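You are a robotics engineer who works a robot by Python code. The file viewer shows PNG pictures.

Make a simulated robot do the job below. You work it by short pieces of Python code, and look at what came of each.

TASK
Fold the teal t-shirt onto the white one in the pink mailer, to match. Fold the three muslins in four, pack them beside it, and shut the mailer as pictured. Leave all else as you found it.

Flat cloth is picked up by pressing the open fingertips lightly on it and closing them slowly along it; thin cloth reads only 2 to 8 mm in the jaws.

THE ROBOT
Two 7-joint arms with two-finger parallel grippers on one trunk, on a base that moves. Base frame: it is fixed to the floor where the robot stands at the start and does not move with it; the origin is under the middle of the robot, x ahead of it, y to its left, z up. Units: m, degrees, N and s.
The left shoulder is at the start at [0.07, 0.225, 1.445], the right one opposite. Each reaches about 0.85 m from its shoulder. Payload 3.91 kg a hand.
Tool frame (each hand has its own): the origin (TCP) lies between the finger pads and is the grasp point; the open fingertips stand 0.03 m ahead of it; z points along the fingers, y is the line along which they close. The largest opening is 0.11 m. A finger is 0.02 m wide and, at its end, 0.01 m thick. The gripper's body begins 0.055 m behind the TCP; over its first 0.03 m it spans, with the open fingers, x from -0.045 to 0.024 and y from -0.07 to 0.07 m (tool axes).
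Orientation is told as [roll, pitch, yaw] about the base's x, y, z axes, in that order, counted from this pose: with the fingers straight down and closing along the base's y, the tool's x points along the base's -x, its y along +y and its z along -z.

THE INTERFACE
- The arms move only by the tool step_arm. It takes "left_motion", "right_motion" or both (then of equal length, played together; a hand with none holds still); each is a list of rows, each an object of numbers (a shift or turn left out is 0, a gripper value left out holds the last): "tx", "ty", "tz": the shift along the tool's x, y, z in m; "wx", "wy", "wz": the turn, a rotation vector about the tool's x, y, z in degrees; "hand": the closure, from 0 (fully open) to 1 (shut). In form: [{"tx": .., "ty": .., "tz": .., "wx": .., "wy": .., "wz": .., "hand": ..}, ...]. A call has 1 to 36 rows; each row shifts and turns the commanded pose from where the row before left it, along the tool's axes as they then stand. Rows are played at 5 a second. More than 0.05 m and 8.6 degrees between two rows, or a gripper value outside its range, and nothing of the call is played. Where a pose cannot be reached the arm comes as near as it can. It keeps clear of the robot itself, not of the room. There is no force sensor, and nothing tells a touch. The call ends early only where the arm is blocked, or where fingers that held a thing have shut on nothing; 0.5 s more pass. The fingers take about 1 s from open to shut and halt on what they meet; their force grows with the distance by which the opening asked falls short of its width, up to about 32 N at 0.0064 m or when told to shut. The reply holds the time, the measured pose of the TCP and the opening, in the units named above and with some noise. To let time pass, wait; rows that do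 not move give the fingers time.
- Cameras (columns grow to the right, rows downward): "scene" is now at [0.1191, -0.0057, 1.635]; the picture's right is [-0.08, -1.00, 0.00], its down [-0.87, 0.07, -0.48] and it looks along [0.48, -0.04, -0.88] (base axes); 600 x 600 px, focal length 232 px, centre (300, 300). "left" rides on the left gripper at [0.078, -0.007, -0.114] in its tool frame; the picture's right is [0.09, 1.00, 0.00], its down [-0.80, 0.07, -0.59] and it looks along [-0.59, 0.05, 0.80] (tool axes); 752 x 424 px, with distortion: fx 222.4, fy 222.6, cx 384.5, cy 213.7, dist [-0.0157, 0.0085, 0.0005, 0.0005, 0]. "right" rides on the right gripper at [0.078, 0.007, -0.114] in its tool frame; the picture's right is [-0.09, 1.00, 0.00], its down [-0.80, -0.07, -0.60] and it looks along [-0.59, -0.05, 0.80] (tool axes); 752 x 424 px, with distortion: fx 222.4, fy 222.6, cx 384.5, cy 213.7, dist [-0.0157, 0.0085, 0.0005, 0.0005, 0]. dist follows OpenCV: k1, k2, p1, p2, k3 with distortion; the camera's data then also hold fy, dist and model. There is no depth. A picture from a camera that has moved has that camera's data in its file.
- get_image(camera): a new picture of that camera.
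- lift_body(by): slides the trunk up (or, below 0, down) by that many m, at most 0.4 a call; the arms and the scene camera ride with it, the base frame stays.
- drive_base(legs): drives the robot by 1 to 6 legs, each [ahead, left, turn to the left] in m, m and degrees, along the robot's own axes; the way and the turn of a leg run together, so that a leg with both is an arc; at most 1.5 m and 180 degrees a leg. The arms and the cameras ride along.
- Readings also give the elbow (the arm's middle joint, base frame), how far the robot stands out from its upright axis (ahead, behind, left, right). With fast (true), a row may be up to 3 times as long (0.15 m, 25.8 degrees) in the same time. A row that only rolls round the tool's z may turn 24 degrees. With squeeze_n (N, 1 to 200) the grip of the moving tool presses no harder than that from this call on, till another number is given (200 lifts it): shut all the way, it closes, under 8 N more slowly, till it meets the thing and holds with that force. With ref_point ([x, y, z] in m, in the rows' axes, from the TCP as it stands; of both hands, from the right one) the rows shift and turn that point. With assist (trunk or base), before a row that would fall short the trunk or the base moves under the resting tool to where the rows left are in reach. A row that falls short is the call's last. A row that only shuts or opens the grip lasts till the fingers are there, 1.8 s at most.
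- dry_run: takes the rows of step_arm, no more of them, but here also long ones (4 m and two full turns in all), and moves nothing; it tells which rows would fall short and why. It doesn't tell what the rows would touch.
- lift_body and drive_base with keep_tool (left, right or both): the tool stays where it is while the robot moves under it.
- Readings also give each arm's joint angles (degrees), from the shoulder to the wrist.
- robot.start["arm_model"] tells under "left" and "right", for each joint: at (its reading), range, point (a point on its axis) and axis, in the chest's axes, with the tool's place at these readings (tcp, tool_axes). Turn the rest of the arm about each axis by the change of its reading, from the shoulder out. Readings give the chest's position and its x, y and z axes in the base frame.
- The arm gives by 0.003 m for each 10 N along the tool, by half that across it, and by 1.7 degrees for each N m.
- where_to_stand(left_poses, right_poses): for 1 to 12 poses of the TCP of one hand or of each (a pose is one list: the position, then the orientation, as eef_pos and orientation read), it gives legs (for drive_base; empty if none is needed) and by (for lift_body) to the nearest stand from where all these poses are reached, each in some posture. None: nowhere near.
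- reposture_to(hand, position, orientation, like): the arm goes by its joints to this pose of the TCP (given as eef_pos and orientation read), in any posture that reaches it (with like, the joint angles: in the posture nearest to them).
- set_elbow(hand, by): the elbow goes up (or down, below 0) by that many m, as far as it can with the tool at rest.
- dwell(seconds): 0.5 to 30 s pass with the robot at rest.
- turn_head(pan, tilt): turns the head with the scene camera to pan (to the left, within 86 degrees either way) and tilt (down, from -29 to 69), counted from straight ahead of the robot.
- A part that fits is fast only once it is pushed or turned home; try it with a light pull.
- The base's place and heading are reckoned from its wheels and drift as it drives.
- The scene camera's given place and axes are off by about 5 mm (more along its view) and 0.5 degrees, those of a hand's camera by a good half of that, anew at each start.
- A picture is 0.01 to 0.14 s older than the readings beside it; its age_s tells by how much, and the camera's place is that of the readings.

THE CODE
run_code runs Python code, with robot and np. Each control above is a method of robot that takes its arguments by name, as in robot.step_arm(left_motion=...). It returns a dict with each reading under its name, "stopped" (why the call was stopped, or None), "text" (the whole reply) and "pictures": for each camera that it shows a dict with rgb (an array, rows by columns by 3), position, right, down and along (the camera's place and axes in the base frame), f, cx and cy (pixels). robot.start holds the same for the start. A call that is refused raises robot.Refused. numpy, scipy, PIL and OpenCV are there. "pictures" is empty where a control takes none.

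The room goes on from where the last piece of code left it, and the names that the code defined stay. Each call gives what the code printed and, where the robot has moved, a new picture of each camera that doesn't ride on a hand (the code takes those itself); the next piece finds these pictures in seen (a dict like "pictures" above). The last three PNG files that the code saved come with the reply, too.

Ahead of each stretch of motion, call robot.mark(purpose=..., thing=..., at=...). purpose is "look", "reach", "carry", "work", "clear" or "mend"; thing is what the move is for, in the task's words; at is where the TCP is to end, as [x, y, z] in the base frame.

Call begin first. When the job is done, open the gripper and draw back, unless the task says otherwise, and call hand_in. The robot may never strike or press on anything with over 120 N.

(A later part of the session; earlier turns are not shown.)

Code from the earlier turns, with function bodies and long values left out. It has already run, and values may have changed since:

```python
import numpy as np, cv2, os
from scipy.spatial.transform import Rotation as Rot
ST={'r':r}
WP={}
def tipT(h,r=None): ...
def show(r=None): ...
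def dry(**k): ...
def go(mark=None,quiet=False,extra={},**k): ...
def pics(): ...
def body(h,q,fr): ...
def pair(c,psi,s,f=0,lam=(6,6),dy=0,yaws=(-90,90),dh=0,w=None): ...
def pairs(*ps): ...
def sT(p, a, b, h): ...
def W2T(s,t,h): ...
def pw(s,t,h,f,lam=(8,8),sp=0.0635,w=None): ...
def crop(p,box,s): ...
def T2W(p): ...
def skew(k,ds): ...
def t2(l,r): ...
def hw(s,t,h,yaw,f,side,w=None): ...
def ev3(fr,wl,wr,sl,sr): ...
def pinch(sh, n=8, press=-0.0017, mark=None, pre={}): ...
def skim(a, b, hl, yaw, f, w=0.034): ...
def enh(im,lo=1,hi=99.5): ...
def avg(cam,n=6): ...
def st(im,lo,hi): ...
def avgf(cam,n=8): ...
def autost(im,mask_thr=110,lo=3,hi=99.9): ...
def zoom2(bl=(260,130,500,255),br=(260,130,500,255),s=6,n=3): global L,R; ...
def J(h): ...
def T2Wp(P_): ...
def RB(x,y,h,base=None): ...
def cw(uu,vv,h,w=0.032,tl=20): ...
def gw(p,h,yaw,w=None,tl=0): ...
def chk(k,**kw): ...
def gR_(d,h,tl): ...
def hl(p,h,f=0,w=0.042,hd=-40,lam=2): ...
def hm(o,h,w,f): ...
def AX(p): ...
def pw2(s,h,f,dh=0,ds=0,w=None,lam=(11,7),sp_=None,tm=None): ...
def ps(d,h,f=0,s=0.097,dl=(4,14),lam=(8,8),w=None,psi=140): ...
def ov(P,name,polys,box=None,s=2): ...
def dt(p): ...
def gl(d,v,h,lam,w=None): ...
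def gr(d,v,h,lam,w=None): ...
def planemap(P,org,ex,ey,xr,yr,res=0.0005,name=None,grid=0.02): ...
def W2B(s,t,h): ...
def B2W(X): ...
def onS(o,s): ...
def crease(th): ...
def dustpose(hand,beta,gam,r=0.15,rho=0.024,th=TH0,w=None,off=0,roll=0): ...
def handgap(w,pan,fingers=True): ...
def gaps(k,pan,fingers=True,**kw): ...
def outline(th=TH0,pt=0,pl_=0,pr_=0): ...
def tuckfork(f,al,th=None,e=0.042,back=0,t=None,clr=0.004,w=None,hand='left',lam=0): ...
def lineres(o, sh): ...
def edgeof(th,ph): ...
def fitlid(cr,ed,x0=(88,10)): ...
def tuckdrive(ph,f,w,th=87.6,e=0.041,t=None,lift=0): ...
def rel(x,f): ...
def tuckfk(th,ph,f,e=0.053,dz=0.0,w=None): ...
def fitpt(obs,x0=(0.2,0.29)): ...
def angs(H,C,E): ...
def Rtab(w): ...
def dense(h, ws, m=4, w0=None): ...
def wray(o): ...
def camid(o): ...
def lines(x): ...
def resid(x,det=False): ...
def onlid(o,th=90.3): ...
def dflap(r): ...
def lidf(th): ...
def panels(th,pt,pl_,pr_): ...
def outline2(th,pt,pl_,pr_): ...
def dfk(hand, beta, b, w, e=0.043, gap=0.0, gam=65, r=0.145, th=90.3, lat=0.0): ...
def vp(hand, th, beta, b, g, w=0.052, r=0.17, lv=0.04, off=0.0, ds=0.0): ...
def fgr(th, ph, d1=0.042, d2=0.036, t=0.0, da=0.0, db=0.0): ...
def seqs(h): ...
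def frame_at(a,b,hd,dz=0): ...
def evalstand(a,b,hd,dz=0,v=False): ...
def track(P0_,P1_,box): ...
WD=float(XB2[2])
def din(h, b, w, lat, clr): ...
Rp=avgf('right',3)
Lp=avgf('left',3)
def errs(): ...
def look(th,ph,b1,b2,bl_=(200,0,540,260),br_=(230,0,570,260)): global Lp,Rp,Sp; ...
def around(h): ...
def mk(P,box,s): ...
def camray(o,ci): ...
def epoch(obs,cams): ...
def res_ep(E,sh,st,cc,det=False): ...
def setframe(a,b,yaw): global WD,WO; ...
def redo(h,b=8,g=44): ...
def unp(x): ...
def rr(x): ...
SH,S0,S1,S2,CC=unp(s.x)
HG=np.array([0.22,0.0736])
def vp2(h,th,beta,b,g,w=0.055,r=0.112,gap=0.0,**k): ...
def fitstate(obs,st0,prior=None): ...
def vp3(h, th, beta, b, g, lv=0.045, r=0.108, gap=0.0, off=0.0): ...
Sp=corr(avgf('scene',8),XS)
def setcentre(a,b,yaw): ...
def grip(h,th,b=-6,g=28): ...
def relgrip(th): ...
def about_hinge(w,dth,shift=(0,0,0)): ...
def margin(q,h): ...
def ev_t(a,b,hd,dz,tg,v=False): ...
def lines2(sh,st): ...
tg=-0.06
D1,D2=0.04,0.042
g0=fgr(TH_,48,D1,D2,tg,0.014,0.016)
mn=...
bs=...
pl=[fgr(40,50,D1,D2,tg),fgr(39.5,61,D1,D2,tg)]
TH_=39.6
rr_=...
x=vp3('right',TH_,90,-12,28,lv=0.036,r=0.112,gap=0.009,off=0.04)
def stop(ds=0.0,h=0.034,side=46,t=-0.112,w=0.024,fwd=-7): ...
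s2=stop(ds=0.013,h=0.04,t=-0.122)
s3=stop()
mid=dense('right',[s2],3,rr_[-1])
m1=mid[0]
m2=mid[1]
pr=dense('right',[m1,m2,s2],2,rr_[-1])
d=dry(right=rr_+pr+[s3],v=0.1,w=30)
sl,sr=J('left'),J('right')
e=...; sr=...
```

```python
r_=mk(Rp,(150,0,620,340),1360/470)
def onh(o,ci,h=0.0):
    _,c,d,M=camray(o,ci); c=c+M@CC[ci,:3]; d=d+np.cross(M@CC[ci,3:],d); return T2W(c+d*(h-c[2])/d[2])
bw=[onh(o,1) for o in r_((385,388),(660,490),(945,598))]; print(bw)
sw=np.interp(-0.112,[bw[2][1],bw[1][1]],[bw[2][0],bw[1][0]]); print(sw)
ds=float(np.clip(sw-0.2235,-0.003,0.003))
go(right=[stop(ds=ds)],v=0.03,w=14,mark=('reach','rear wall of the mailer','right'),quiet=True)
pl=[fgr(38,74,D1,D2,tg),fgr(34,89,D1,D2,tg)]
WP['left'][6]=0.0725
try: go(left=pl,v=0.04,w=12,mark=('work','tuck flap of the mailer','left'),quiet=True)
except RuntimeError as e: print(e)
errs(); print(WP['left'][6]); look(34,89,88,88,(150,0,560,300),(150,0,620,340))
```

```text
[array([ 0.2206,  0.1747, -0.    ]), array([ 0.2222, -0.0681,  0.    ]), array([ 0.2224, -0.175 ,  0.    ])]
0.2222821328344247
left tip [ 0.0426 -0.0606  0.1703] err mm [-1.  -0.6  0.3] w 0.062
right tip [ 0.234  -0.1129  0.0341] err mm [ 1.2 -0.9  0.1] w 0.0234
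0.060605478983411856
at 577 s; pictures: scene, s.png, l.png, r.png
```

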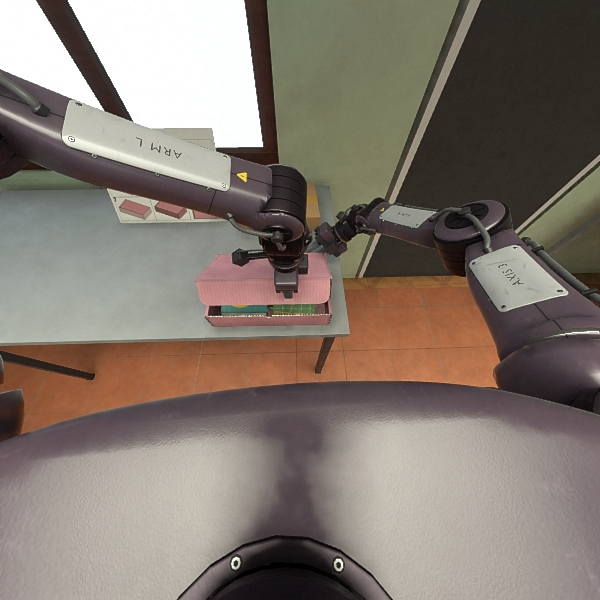

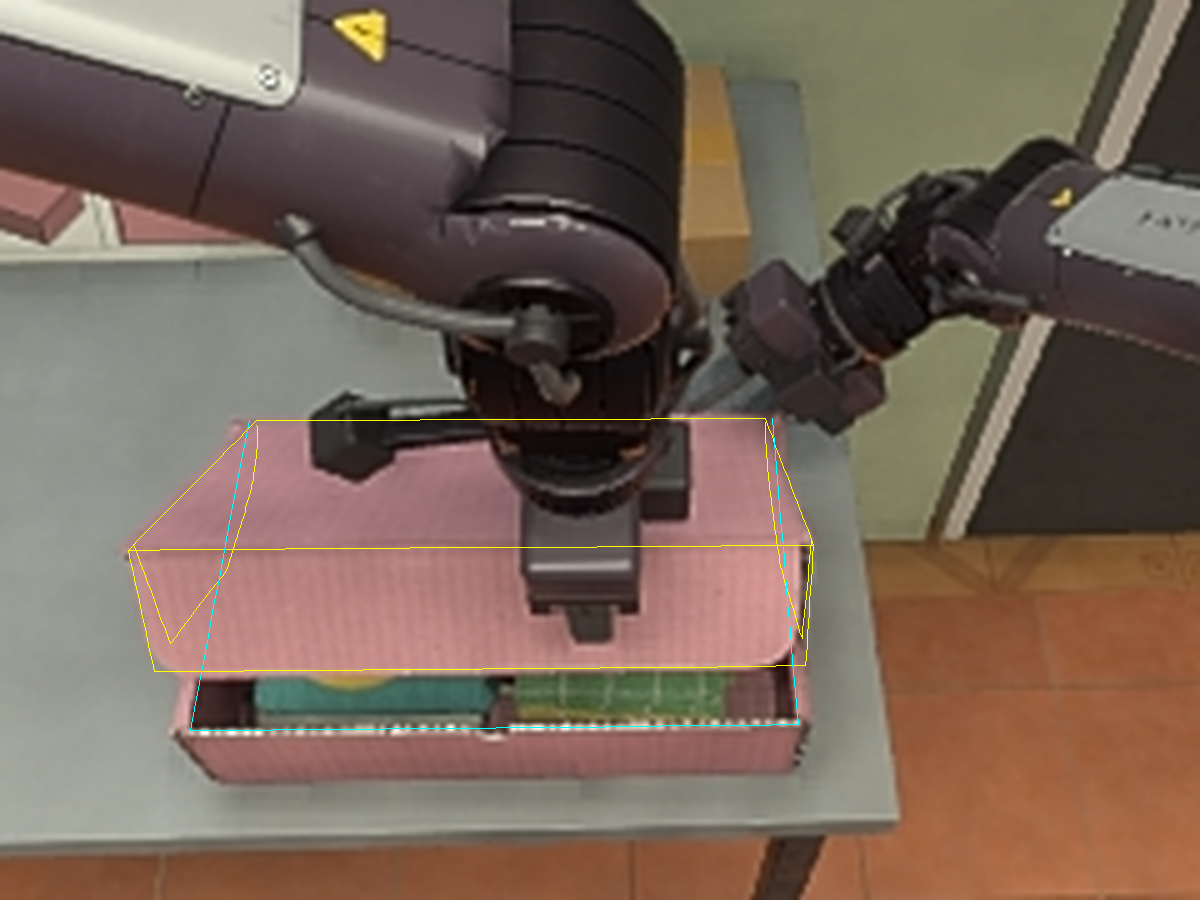

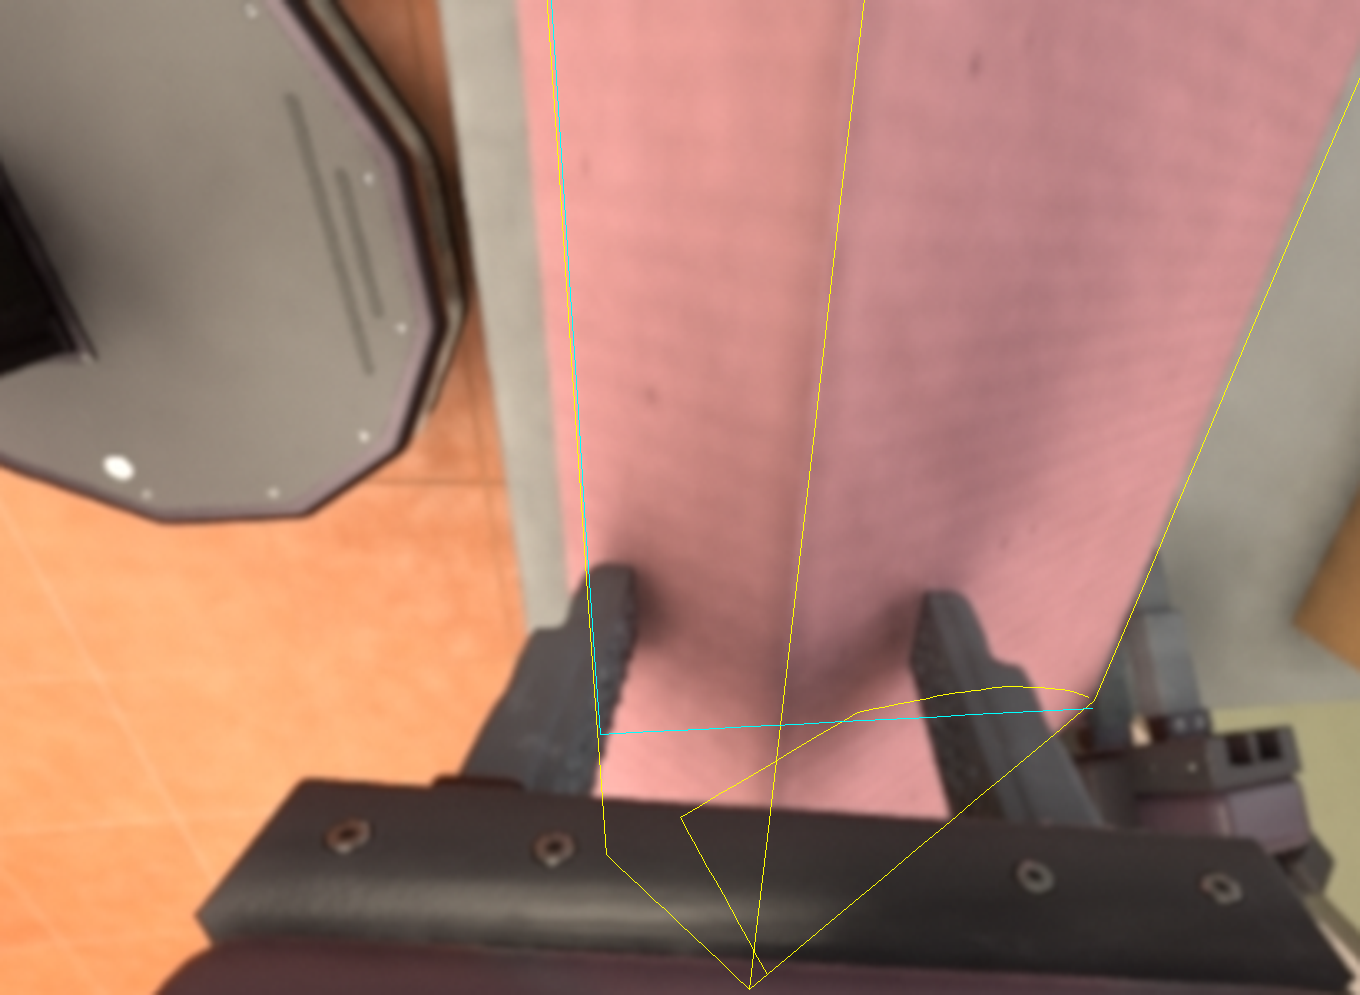

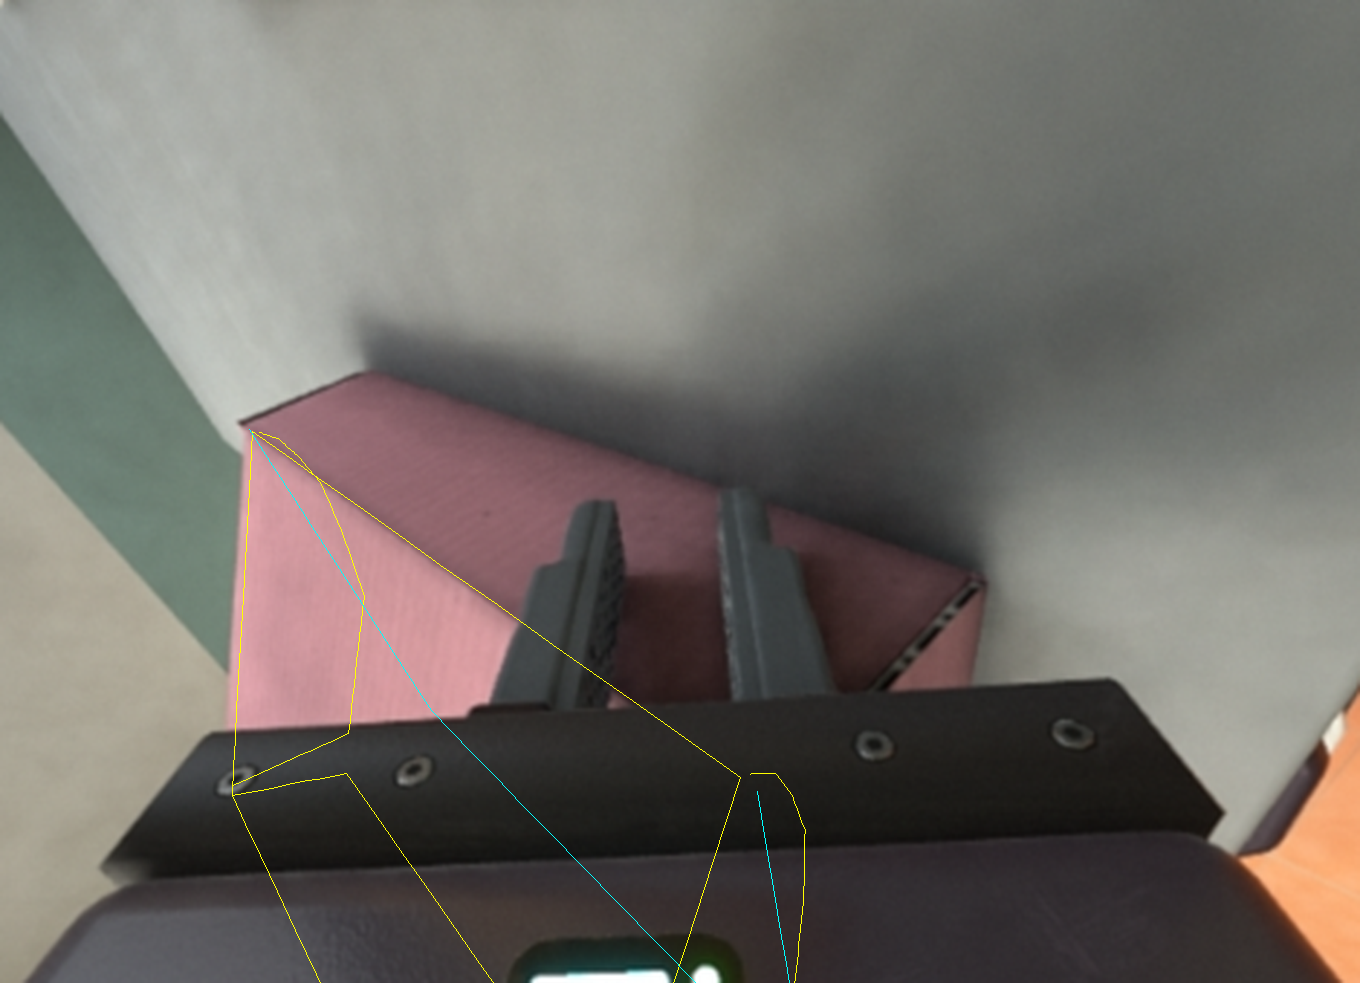

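```python
pl=[fgr(28,103,D1,D2,tg),fgr(21.5,112,D1,D2,tg)]
d=dry(left=pl,v=0.04,w=12)
if 'every row' in d['text']:
    try: go(left=pl,v=0.04,w=12,mark=('work','tuck flap of the mailer','left'),quiet=True)
    except RuntimeError as e: print(e)
    errs(); print(WP['left'][6]); show(); look(21.5,110,88,88,(150,0,560,300),(150,0,620,340))
```

```text
rows 12 every row is in reach
!! clock: 580.3
left_eef_pos: [0.4663, -0.1122, 0.9349]
left_orientation: [35.8, 0.1, -89.1]
left_gripper_width: 0.0491
left_joint angles: [108.7, -4.1, -126.6, 116.8, -62.8, -31.9, 115.1]
left_elbow: [0.395, 0.077, 1.351]
right_eef_pos: [0.6931, -0.1831, 0.8376]
right_orientation: [-46.0, -6.6, -179.0]
right_gripper_width: 0.0234
right_joint angles: [75.3, 16.8, -126.7, 37.4, -10.4, 56.0, -23.0]
right_elbow: [0.43, -0.405, 1.181]
left joints allow a turn about the tool's z of: [80.0, -70.0]
trunk travel left (down, up): [-0.762, 0.178]
robot x, y, heading: [0.0551, -0.1382, 4.8]
stands out: [0.74, 0.26, 0.29, 0.37]
chest position: [0.0597, -0.1405, 1.267]
chest axes: [[0.9963, 0.0857, -0.0024], [-0.0857, 0.9963, 0.0005], [0.0024, -0.0003, 1.0]]
head pan, tilt: [-4.8, 61.1]
stopped in row 12 (left hand): the held thing left the tool; the commanded pose is now the measured one
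L tip [ 0.0385 -0.1163  0.1281] cmd [ 0.0436 -0.116   0.1276] ang [-94.   35.7  -2.7] w 0.0491 q [ 109   -4 -127  117  -63  -32  115]
R tip [ 0.239  -0.1862  0.0344] cmd [ 0.2366 -0.1834  0.034 ] ang [173.2  -1.7  46.3] w 0.0234 q [  75   17 -127   37  -10   56  -23]
t 580.3 chest [0.0597, -0.1405, 1.267] stopped stopped in row 12 (left hand): the held thing left the tool; the commanded pose is now the measured one
stopped
left tip [ 0.03   -0.0606  0.1281] err mm [0. 0. 0.] w 0.0491
right tip [ 0.2354 -0.1147  0.0344] err mm [ 2.6 -2.7  0.4] w 0.0234
0.04836935811044362
L tip [ 0.0385 -0.1163  0.1281] cmd [ 0.0385 -0.1163  0.1281] ang [-94.   35.7  -2.7] w 0.0491 q [ 109   -4 -127  117  -63  -32  115]
R tip [ 0.239  -0.1862  0.0344] cmd [ 0.2366 -0.1834  0.034 ] ang [173.2  -1.7  46.3] w 0.0234 q [  75   17 -127   37  -10   56  -23]
t 580.3 chest [0.0597, -0.1405, 1.267] stopped stopped in row 12 (left hand): the held thing left the tool; the commanded pose is now the measured one
at 580 s; pictures: scene, s.png, l.png, r.png
```

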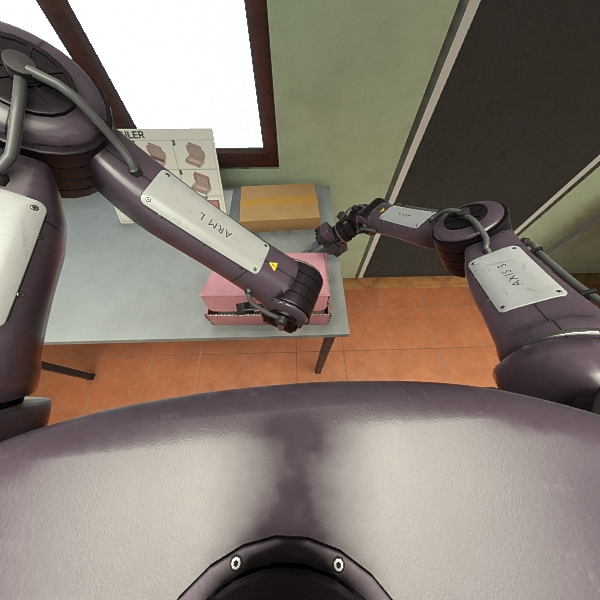

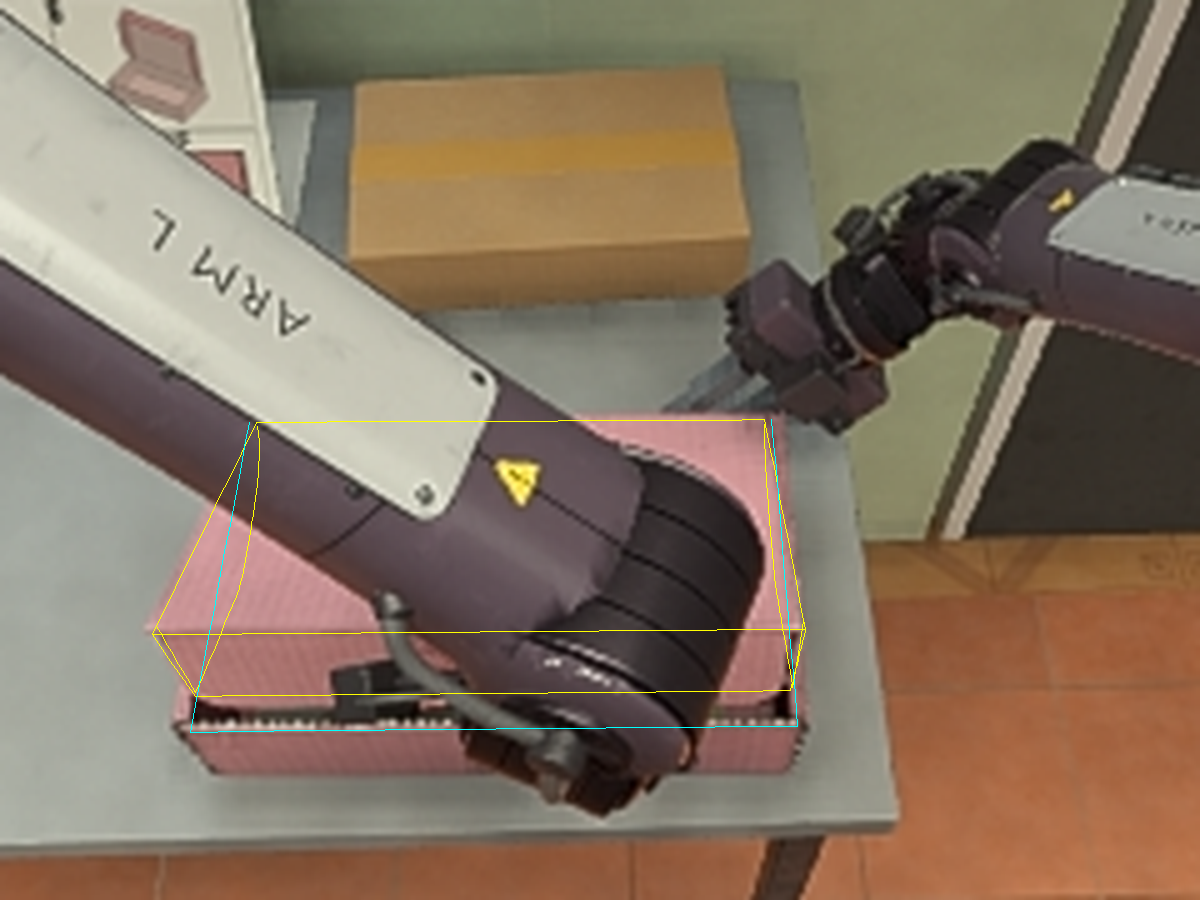

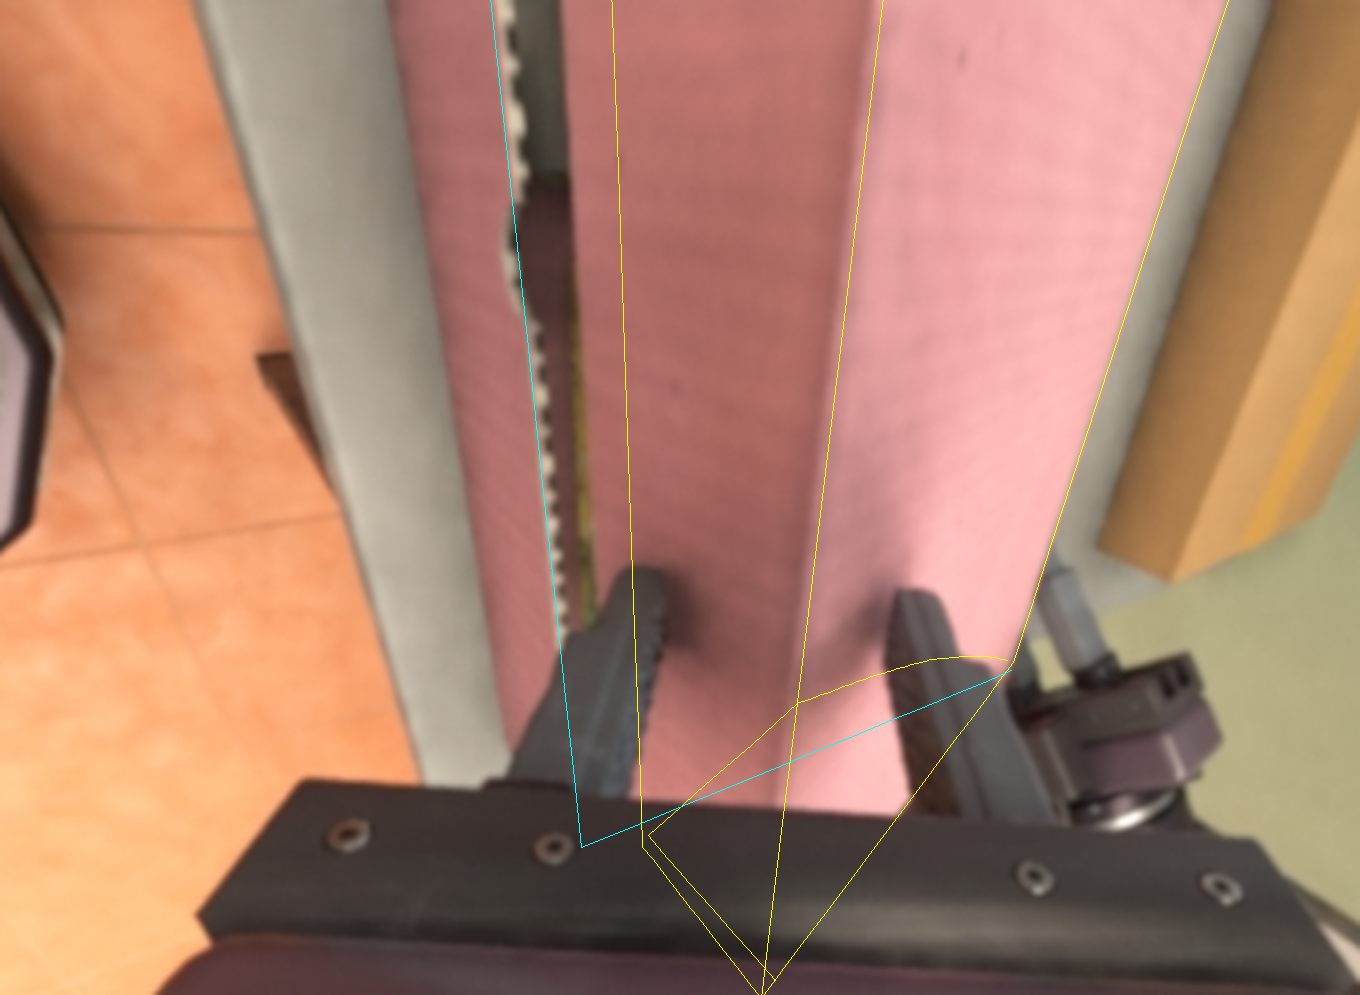

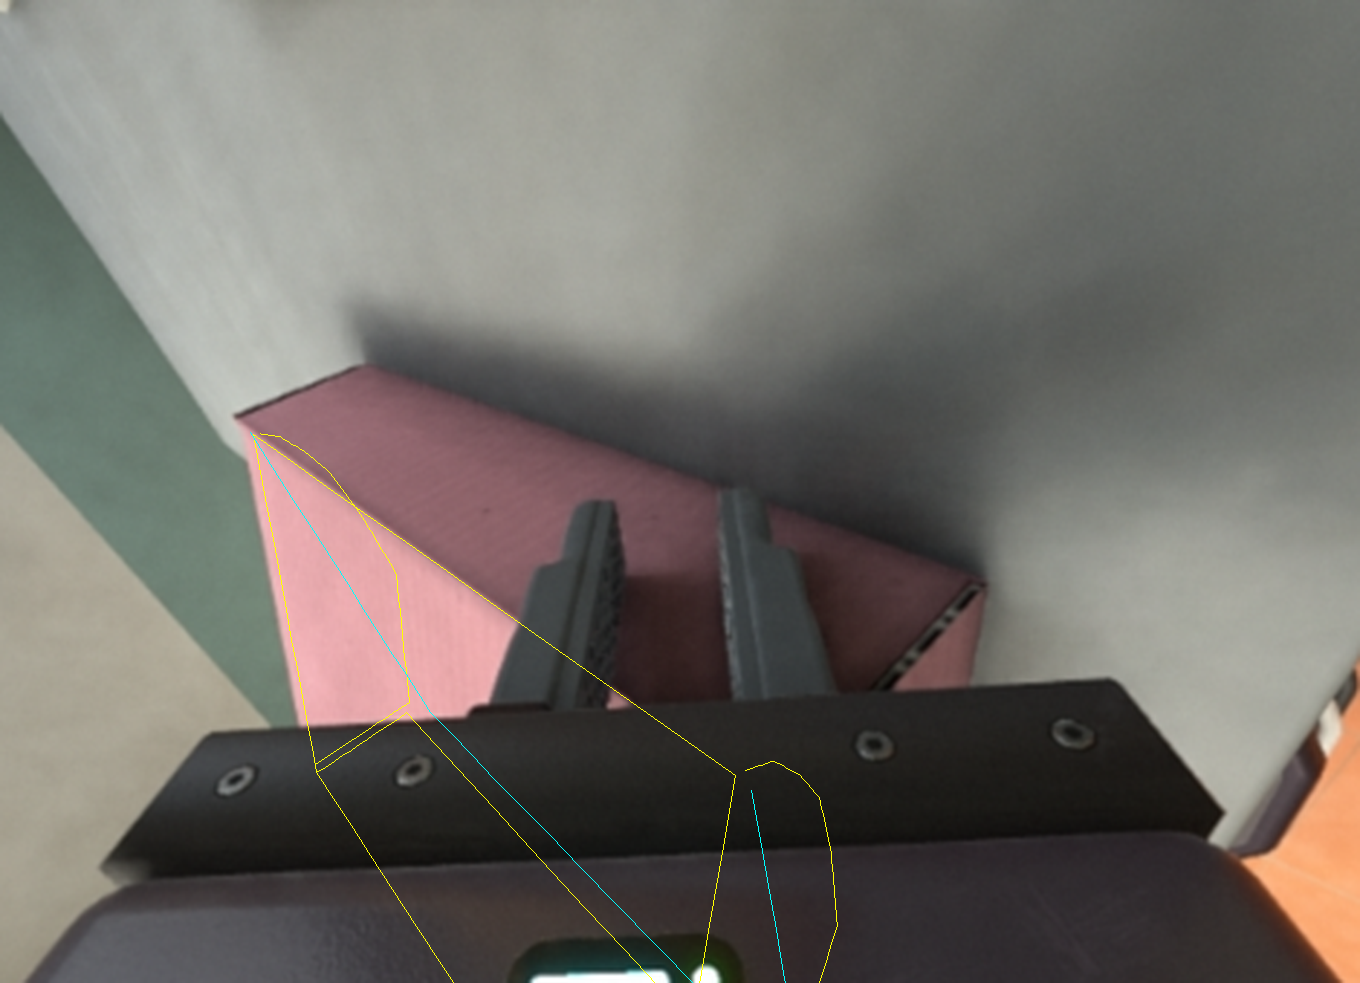

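```python
def ray2(o,ci):
    _,c,d,M=camray(o,ci); c=c+M@CC[ci,:3]; d=d+np.cross(M@CC[ci,3:],d); c2=np.array(T2W(c)); d2=(np.array(T2W(c+d*20))-c2)/20; return c2,d2
def at_h(o,ci,h): c,d=ray2(o,ci); return (c+d*(h-c[2])/d[2]).round(4)
l=mk(Lp,(150,0,560,300),1360/410); s_=mk(Sp,bs,5); r_=mk(Rp,(150,0,620,340),1360/470)
print('wall top L',[at_h(o,0,0.0733) for o in l((505,10),(543,400),(560,610))])
print('wall top S',[at_h(o,2,0.0733) for o in s_((240,725),(430,724),(750,721))])
print('wall foot L',[at_h(o,0,0) for o in l((388,10),(445,380),(503,740))],'rear foot',[at_h(o,1,0) for o in r_((368,363),(660,470),(978,578))])
for hh_ in (0.085,0.09,0.095):
    print(hh_,'edge L',[at_h(o,0,hh_) for o in l((562,10),(580,300),(597,580))],'S',[at_h(o,2,hh_) for o in s_((240,711),(760,705))])
for hh_ in (0.153,0.157): print(hh_,'crease L',[at_h(o,0,hh_) for o in l((872,10),(830,380),(790,740))],'S',[at_h(o,2,hh_) for o in s_((200,631),(400,630))])
def AB():
    p=T2W(tipT('left')); Rm=Rot.from_euler('z',-WD,degrees=True).as_matrix()@Rtab(WP['left']); w=ST['r']['left_gripper_width']; y=Rm[:,1]*np.sign(Rm[0,1])
    return (p+y*w/2).round(4),(p-y*w/2).round(4)
A_,B_=AB(); print('A',A_,'B',B_,'theta from A',np.degrees(np.arctan2(A_[2]-HG[1],HG[0]+0.003-A_[0])-np.arcsin(0.003/0.18)))
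```

```text
wall top L [array([-0.0001,  0.0415,  0.0733]), array([ 0.0001, -0.0236,  0.0733]), array([-0.0007, -0.0774,  0.0733])]
wall top S [array([0.0027, 0.1448, 0.0733]), array([0.0016, 0.0377, 0.0733]), array([ 0.0006, -0.1437,  0.0733])]
wall foot L [array([-0.0009,  0.0451,  0.    ]), array([-0.0021, -0.0358,  0.    ]), array([-0.0029, -0.173 , -0.    ])] rear foot [array([0.2282, 0.1733, 0.    ]), array([ 0.2238, -0.0696, -0.    ]), array([ 0.2245, -0.1764,  0.    ])]
0.085 edge L [array([0.0054, 0.0417, 0.085 ]), array([ 0.0055, -0.0017,  0.085 ]), array([ 0.0054, -0.0646,  0.085 ])] S [array([0.0058, 0.1418, 0.085 ]), array([ 0.0049, -0.1486,  0.085 ])]
0.09 edge L [array([0.0033, 0.0411, 0.09  ]), array([ 0.0033, -0.0009,  0.09  ]), array([ 0.0032, -0.0618,  0.09  ])] S [array([0.0034, 0.1399, 0.09  ]), array([ 0.0025, -0.148 ,  0.09  ])]
0.095 edge L [array([0.0012, 0.0405, 0.095 ]), array([ 0.0012, -0.0001,  0.095 ]), array([ 0.0011, -0.0591,  0.095 ])] S [array([0.001, 0.138, 0.095]), array([ 0.0001, -0.1474,  0.095 ])]
0.153 crease L [array([0.0155, 0.0396, 0.153 ]), array([ 0.0159, -0.0021,  0.153 ]), array([ 0.0169, -0.0733,  0.153 ])] S [array([0.0185, 0.1434, 0.153 ]), array([0.0175, 0.0414, 0.153 ])]
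0.157 crease L [array([0.012 , 0.0389, 0.157 ]), array([ 0.0125, -0.001 ,  0.157 ]), array([ 0.0134, -0.0691,  0.157 ])] S [array([0.0162, 0.1417, 0.157 ]), array([0.0152, 0.0405, 0.157 ])]
A [ 0.0499 -0.0607  0.1425] B [ 0.0101 -0.0605  0.1137] theta from A 20.749353252398205
at 580 s; pictures: none, as the robot has not moved
```

```python
HG=np.array([0.222,0.0736]); WP['left'][6]=0.0491
base_=WP['left'].copy()
pl=[about_hinge(base_,-0.3,(0.0032,0,-0.0008)),about_hinge(base_,-4.3,(0.0035,0,-0.0008))]
d=dry(left=pl+[about_hinge(base_,-7.3,(0.0035,0,-0.0008))],v=0.015,w=6)
if 'every row' in d['text']:
    go(left=pl,v=0.015,w=6,mark=('work','tuck flap of the mailer','left'),quiet=True)
    errs(); print(AB()); look(16.5,104,88,88,(150,0,560,300),(150,0,620,340))
```

```text
rows 12 every row is in reach
left tip [ 0.0304 -0.0606  0.1128] err mm [0.4 0.  0. ] w 0.0491
right tip [ 0.2365 -0.1153  0.0347] err mm [ 3.7 -3.3  0.7] w 0.0234
(array([ 0.0492, -0.0607,  0.1286]), array([ 0.0116, -0.0605,  0.097 ]))
at 582 s; pictures: scene, s.png, l.png, r.png
```

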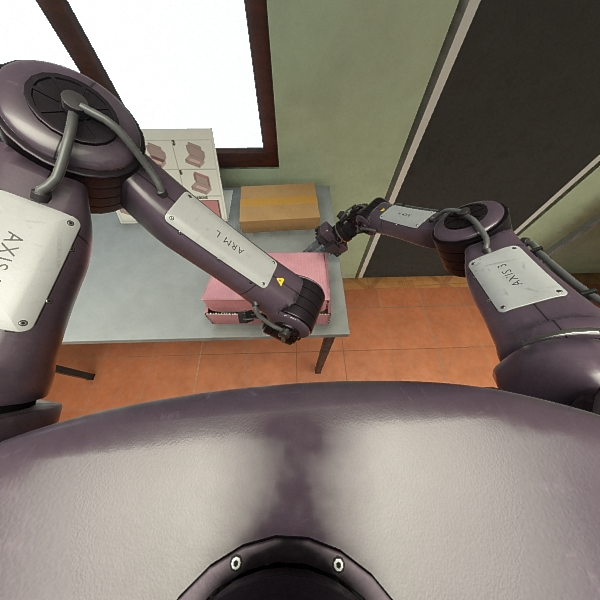

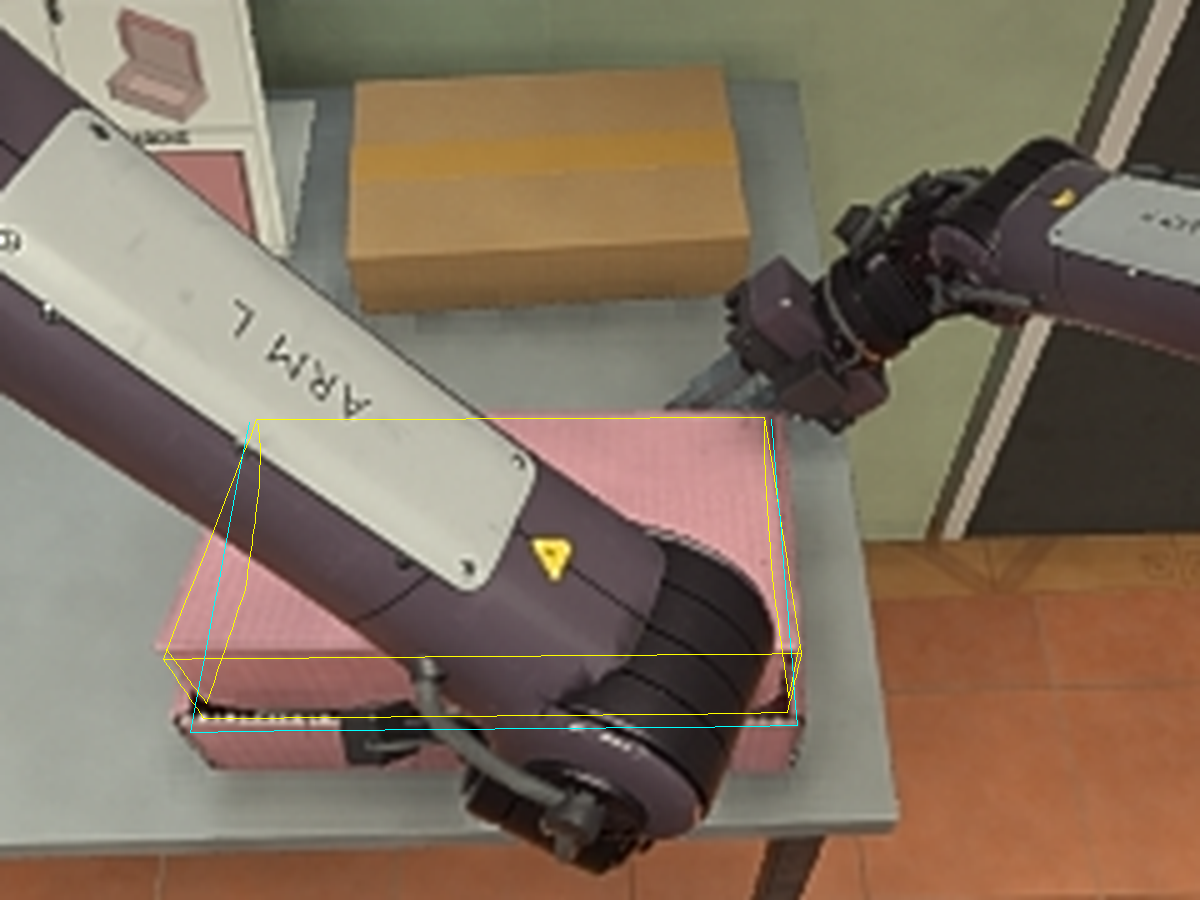

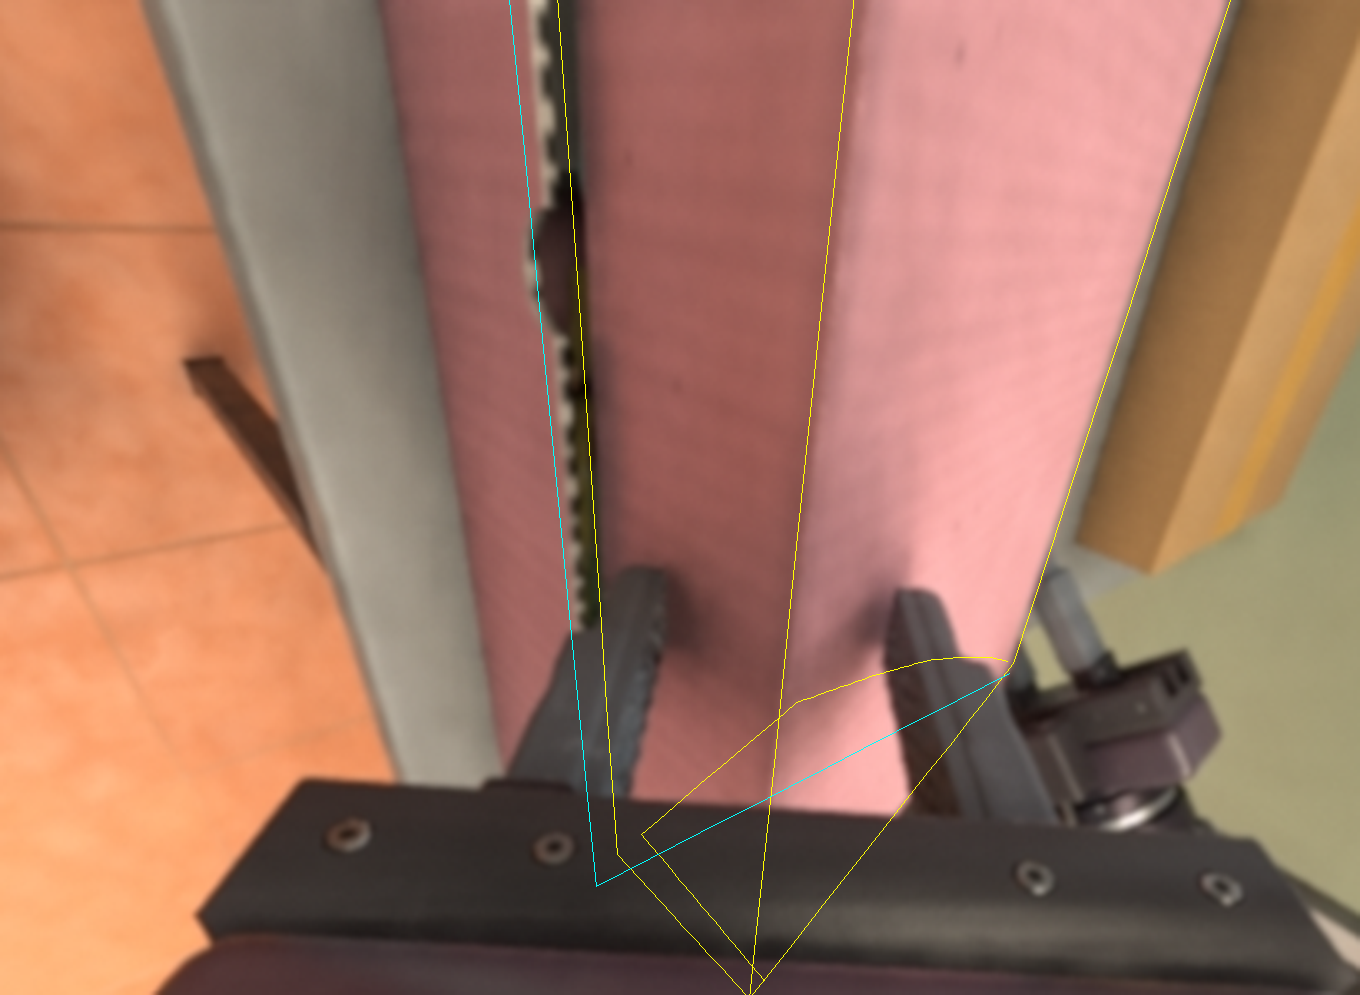

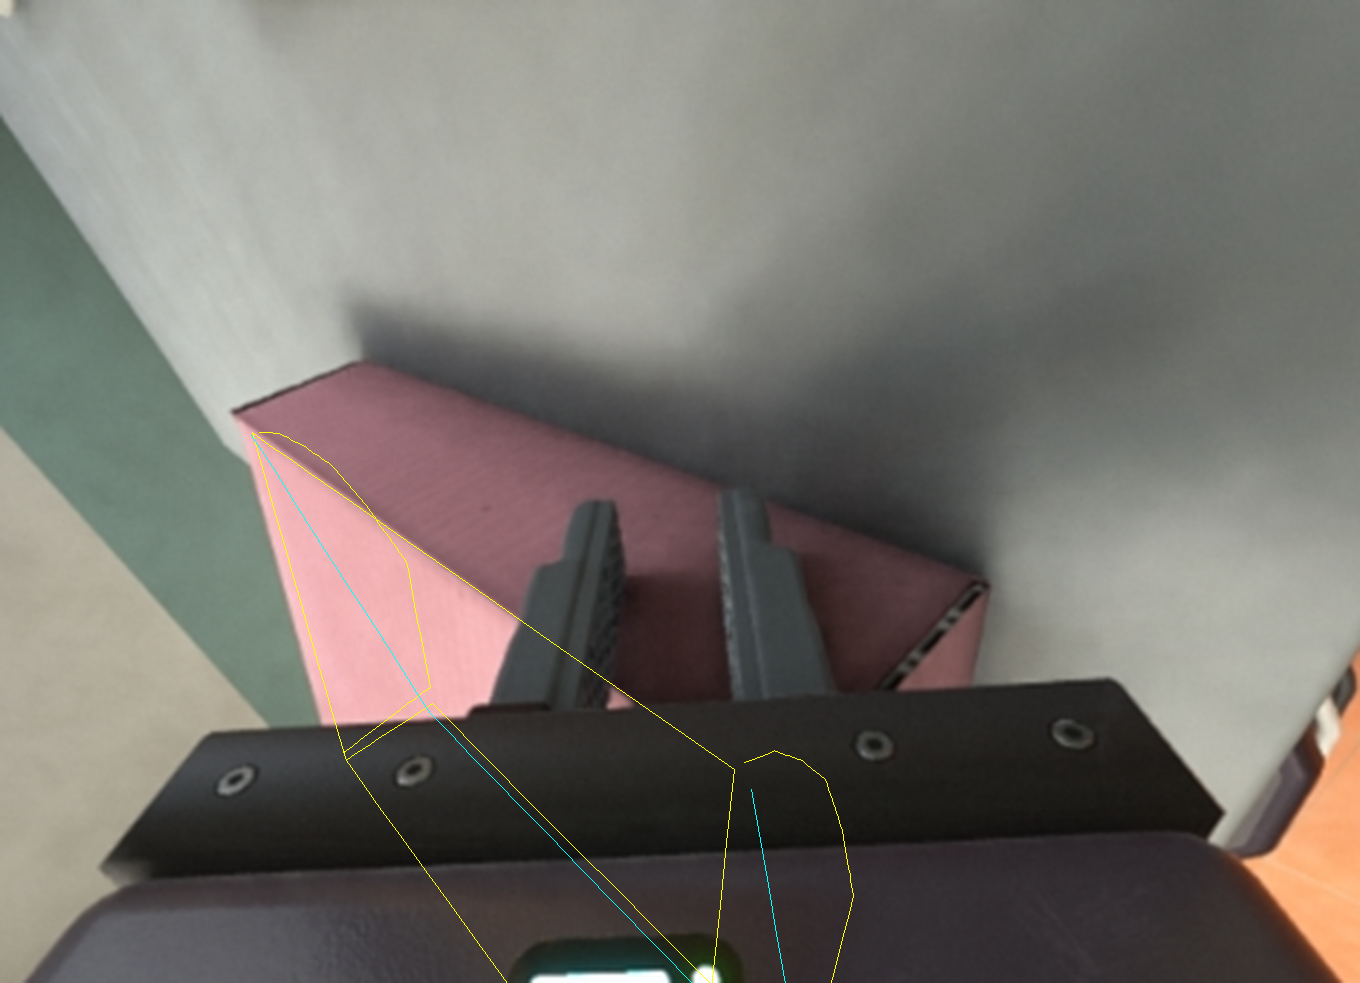

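```python
p1=about_hinge(base_,-7.5,(0.0035,0,-0.0008)); p1[6]=0.0491
def byA(As,Ah,f,w,t=tg):
    return hw(As-w/2*np.cos(np.radians(f)),t,Ah-w/2*np.sin(np.radians(f)),-90,f,0,w)
pc=T2W(p1[:3]); f1=np.degrees(np.arctan2(*(lambda y:(y[2],y[0]))((lambda y:y*np.sign(y[0]))((Rot.from_euler('z',-WD,degrees=True).as_matrix()@Rtab(p1))[:,1]))))
A1=pc[[0,2]]+0.0491/2*np.array([np.cos(np.radians(f1)),np.sin(np.radians(f1))]); print(pc,f1,A1)
p2=byA(A1[0]-0.002,A1[1]-0.0005,33,0.053); p3=byA(A1[0]-0.003,A1[1]-0.003,18,0.062)
d=dry(left=[p1,p2,p3],v=0.02,w=12)
pan=panels(13.3,101,88,88); pan={'box':pan['box']+[0.003,0,-0.0017]}
gaps(dict(left=[p1,p2,p3]),pan,v=0.02,w=12)
if 'every row' in d['text']:
    go(left=[p1],v=0.015,w=6,mark=('work','tuck flap of the mailer','left'),quiet=True); errs(); print(AB())
    e_=np.linalg.norm(tipT('left')-WP['left'][:3])
    if e_<0.002:
        go(left=[p2,p3],v=0.02,w=14,mark=('work','lid of the mailer','left'),quiet=True); errs(); print(AB())
    look(12.5,100,88,88,(150,0,560,300),(150,0,620,340))
```

```text
[ 0.028  -0.0606  0.1018] 43.30052725942052 [0.04586667 0.118637  ]
rows 15 every row is in reach
left 15 {'box': (0.0045, 'f-', 3)}
left tip [ 0.0283 -0.0601  0.1012] err mm [ 0.3  0.5 -0.6] w 0.0491
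right tip [ 0.2365 -0.1152  0.0346] err mm [ 3.7 -3.2  0.6] w 0.0234
(array([ 0.0462, -0.0602,  0.118 ]), array([ 0.0104, -0.06  ,  0.0844]))
left tip [ 0.0165 -0.0599  0.1059] err mm [ 3.1  0.1 -0.2] w 0.0628
right tip [ 0.235  -0.1137  0.034 ] err mm [ 2.2 -1.7  0. ] w 0.0234
(array([ 0.0464, -0.0599,  0.1156]), array([-0.0134, -0.0599,  0.0962]))
at 587 s; pictures: scene, s.png, l.png, r.png
```

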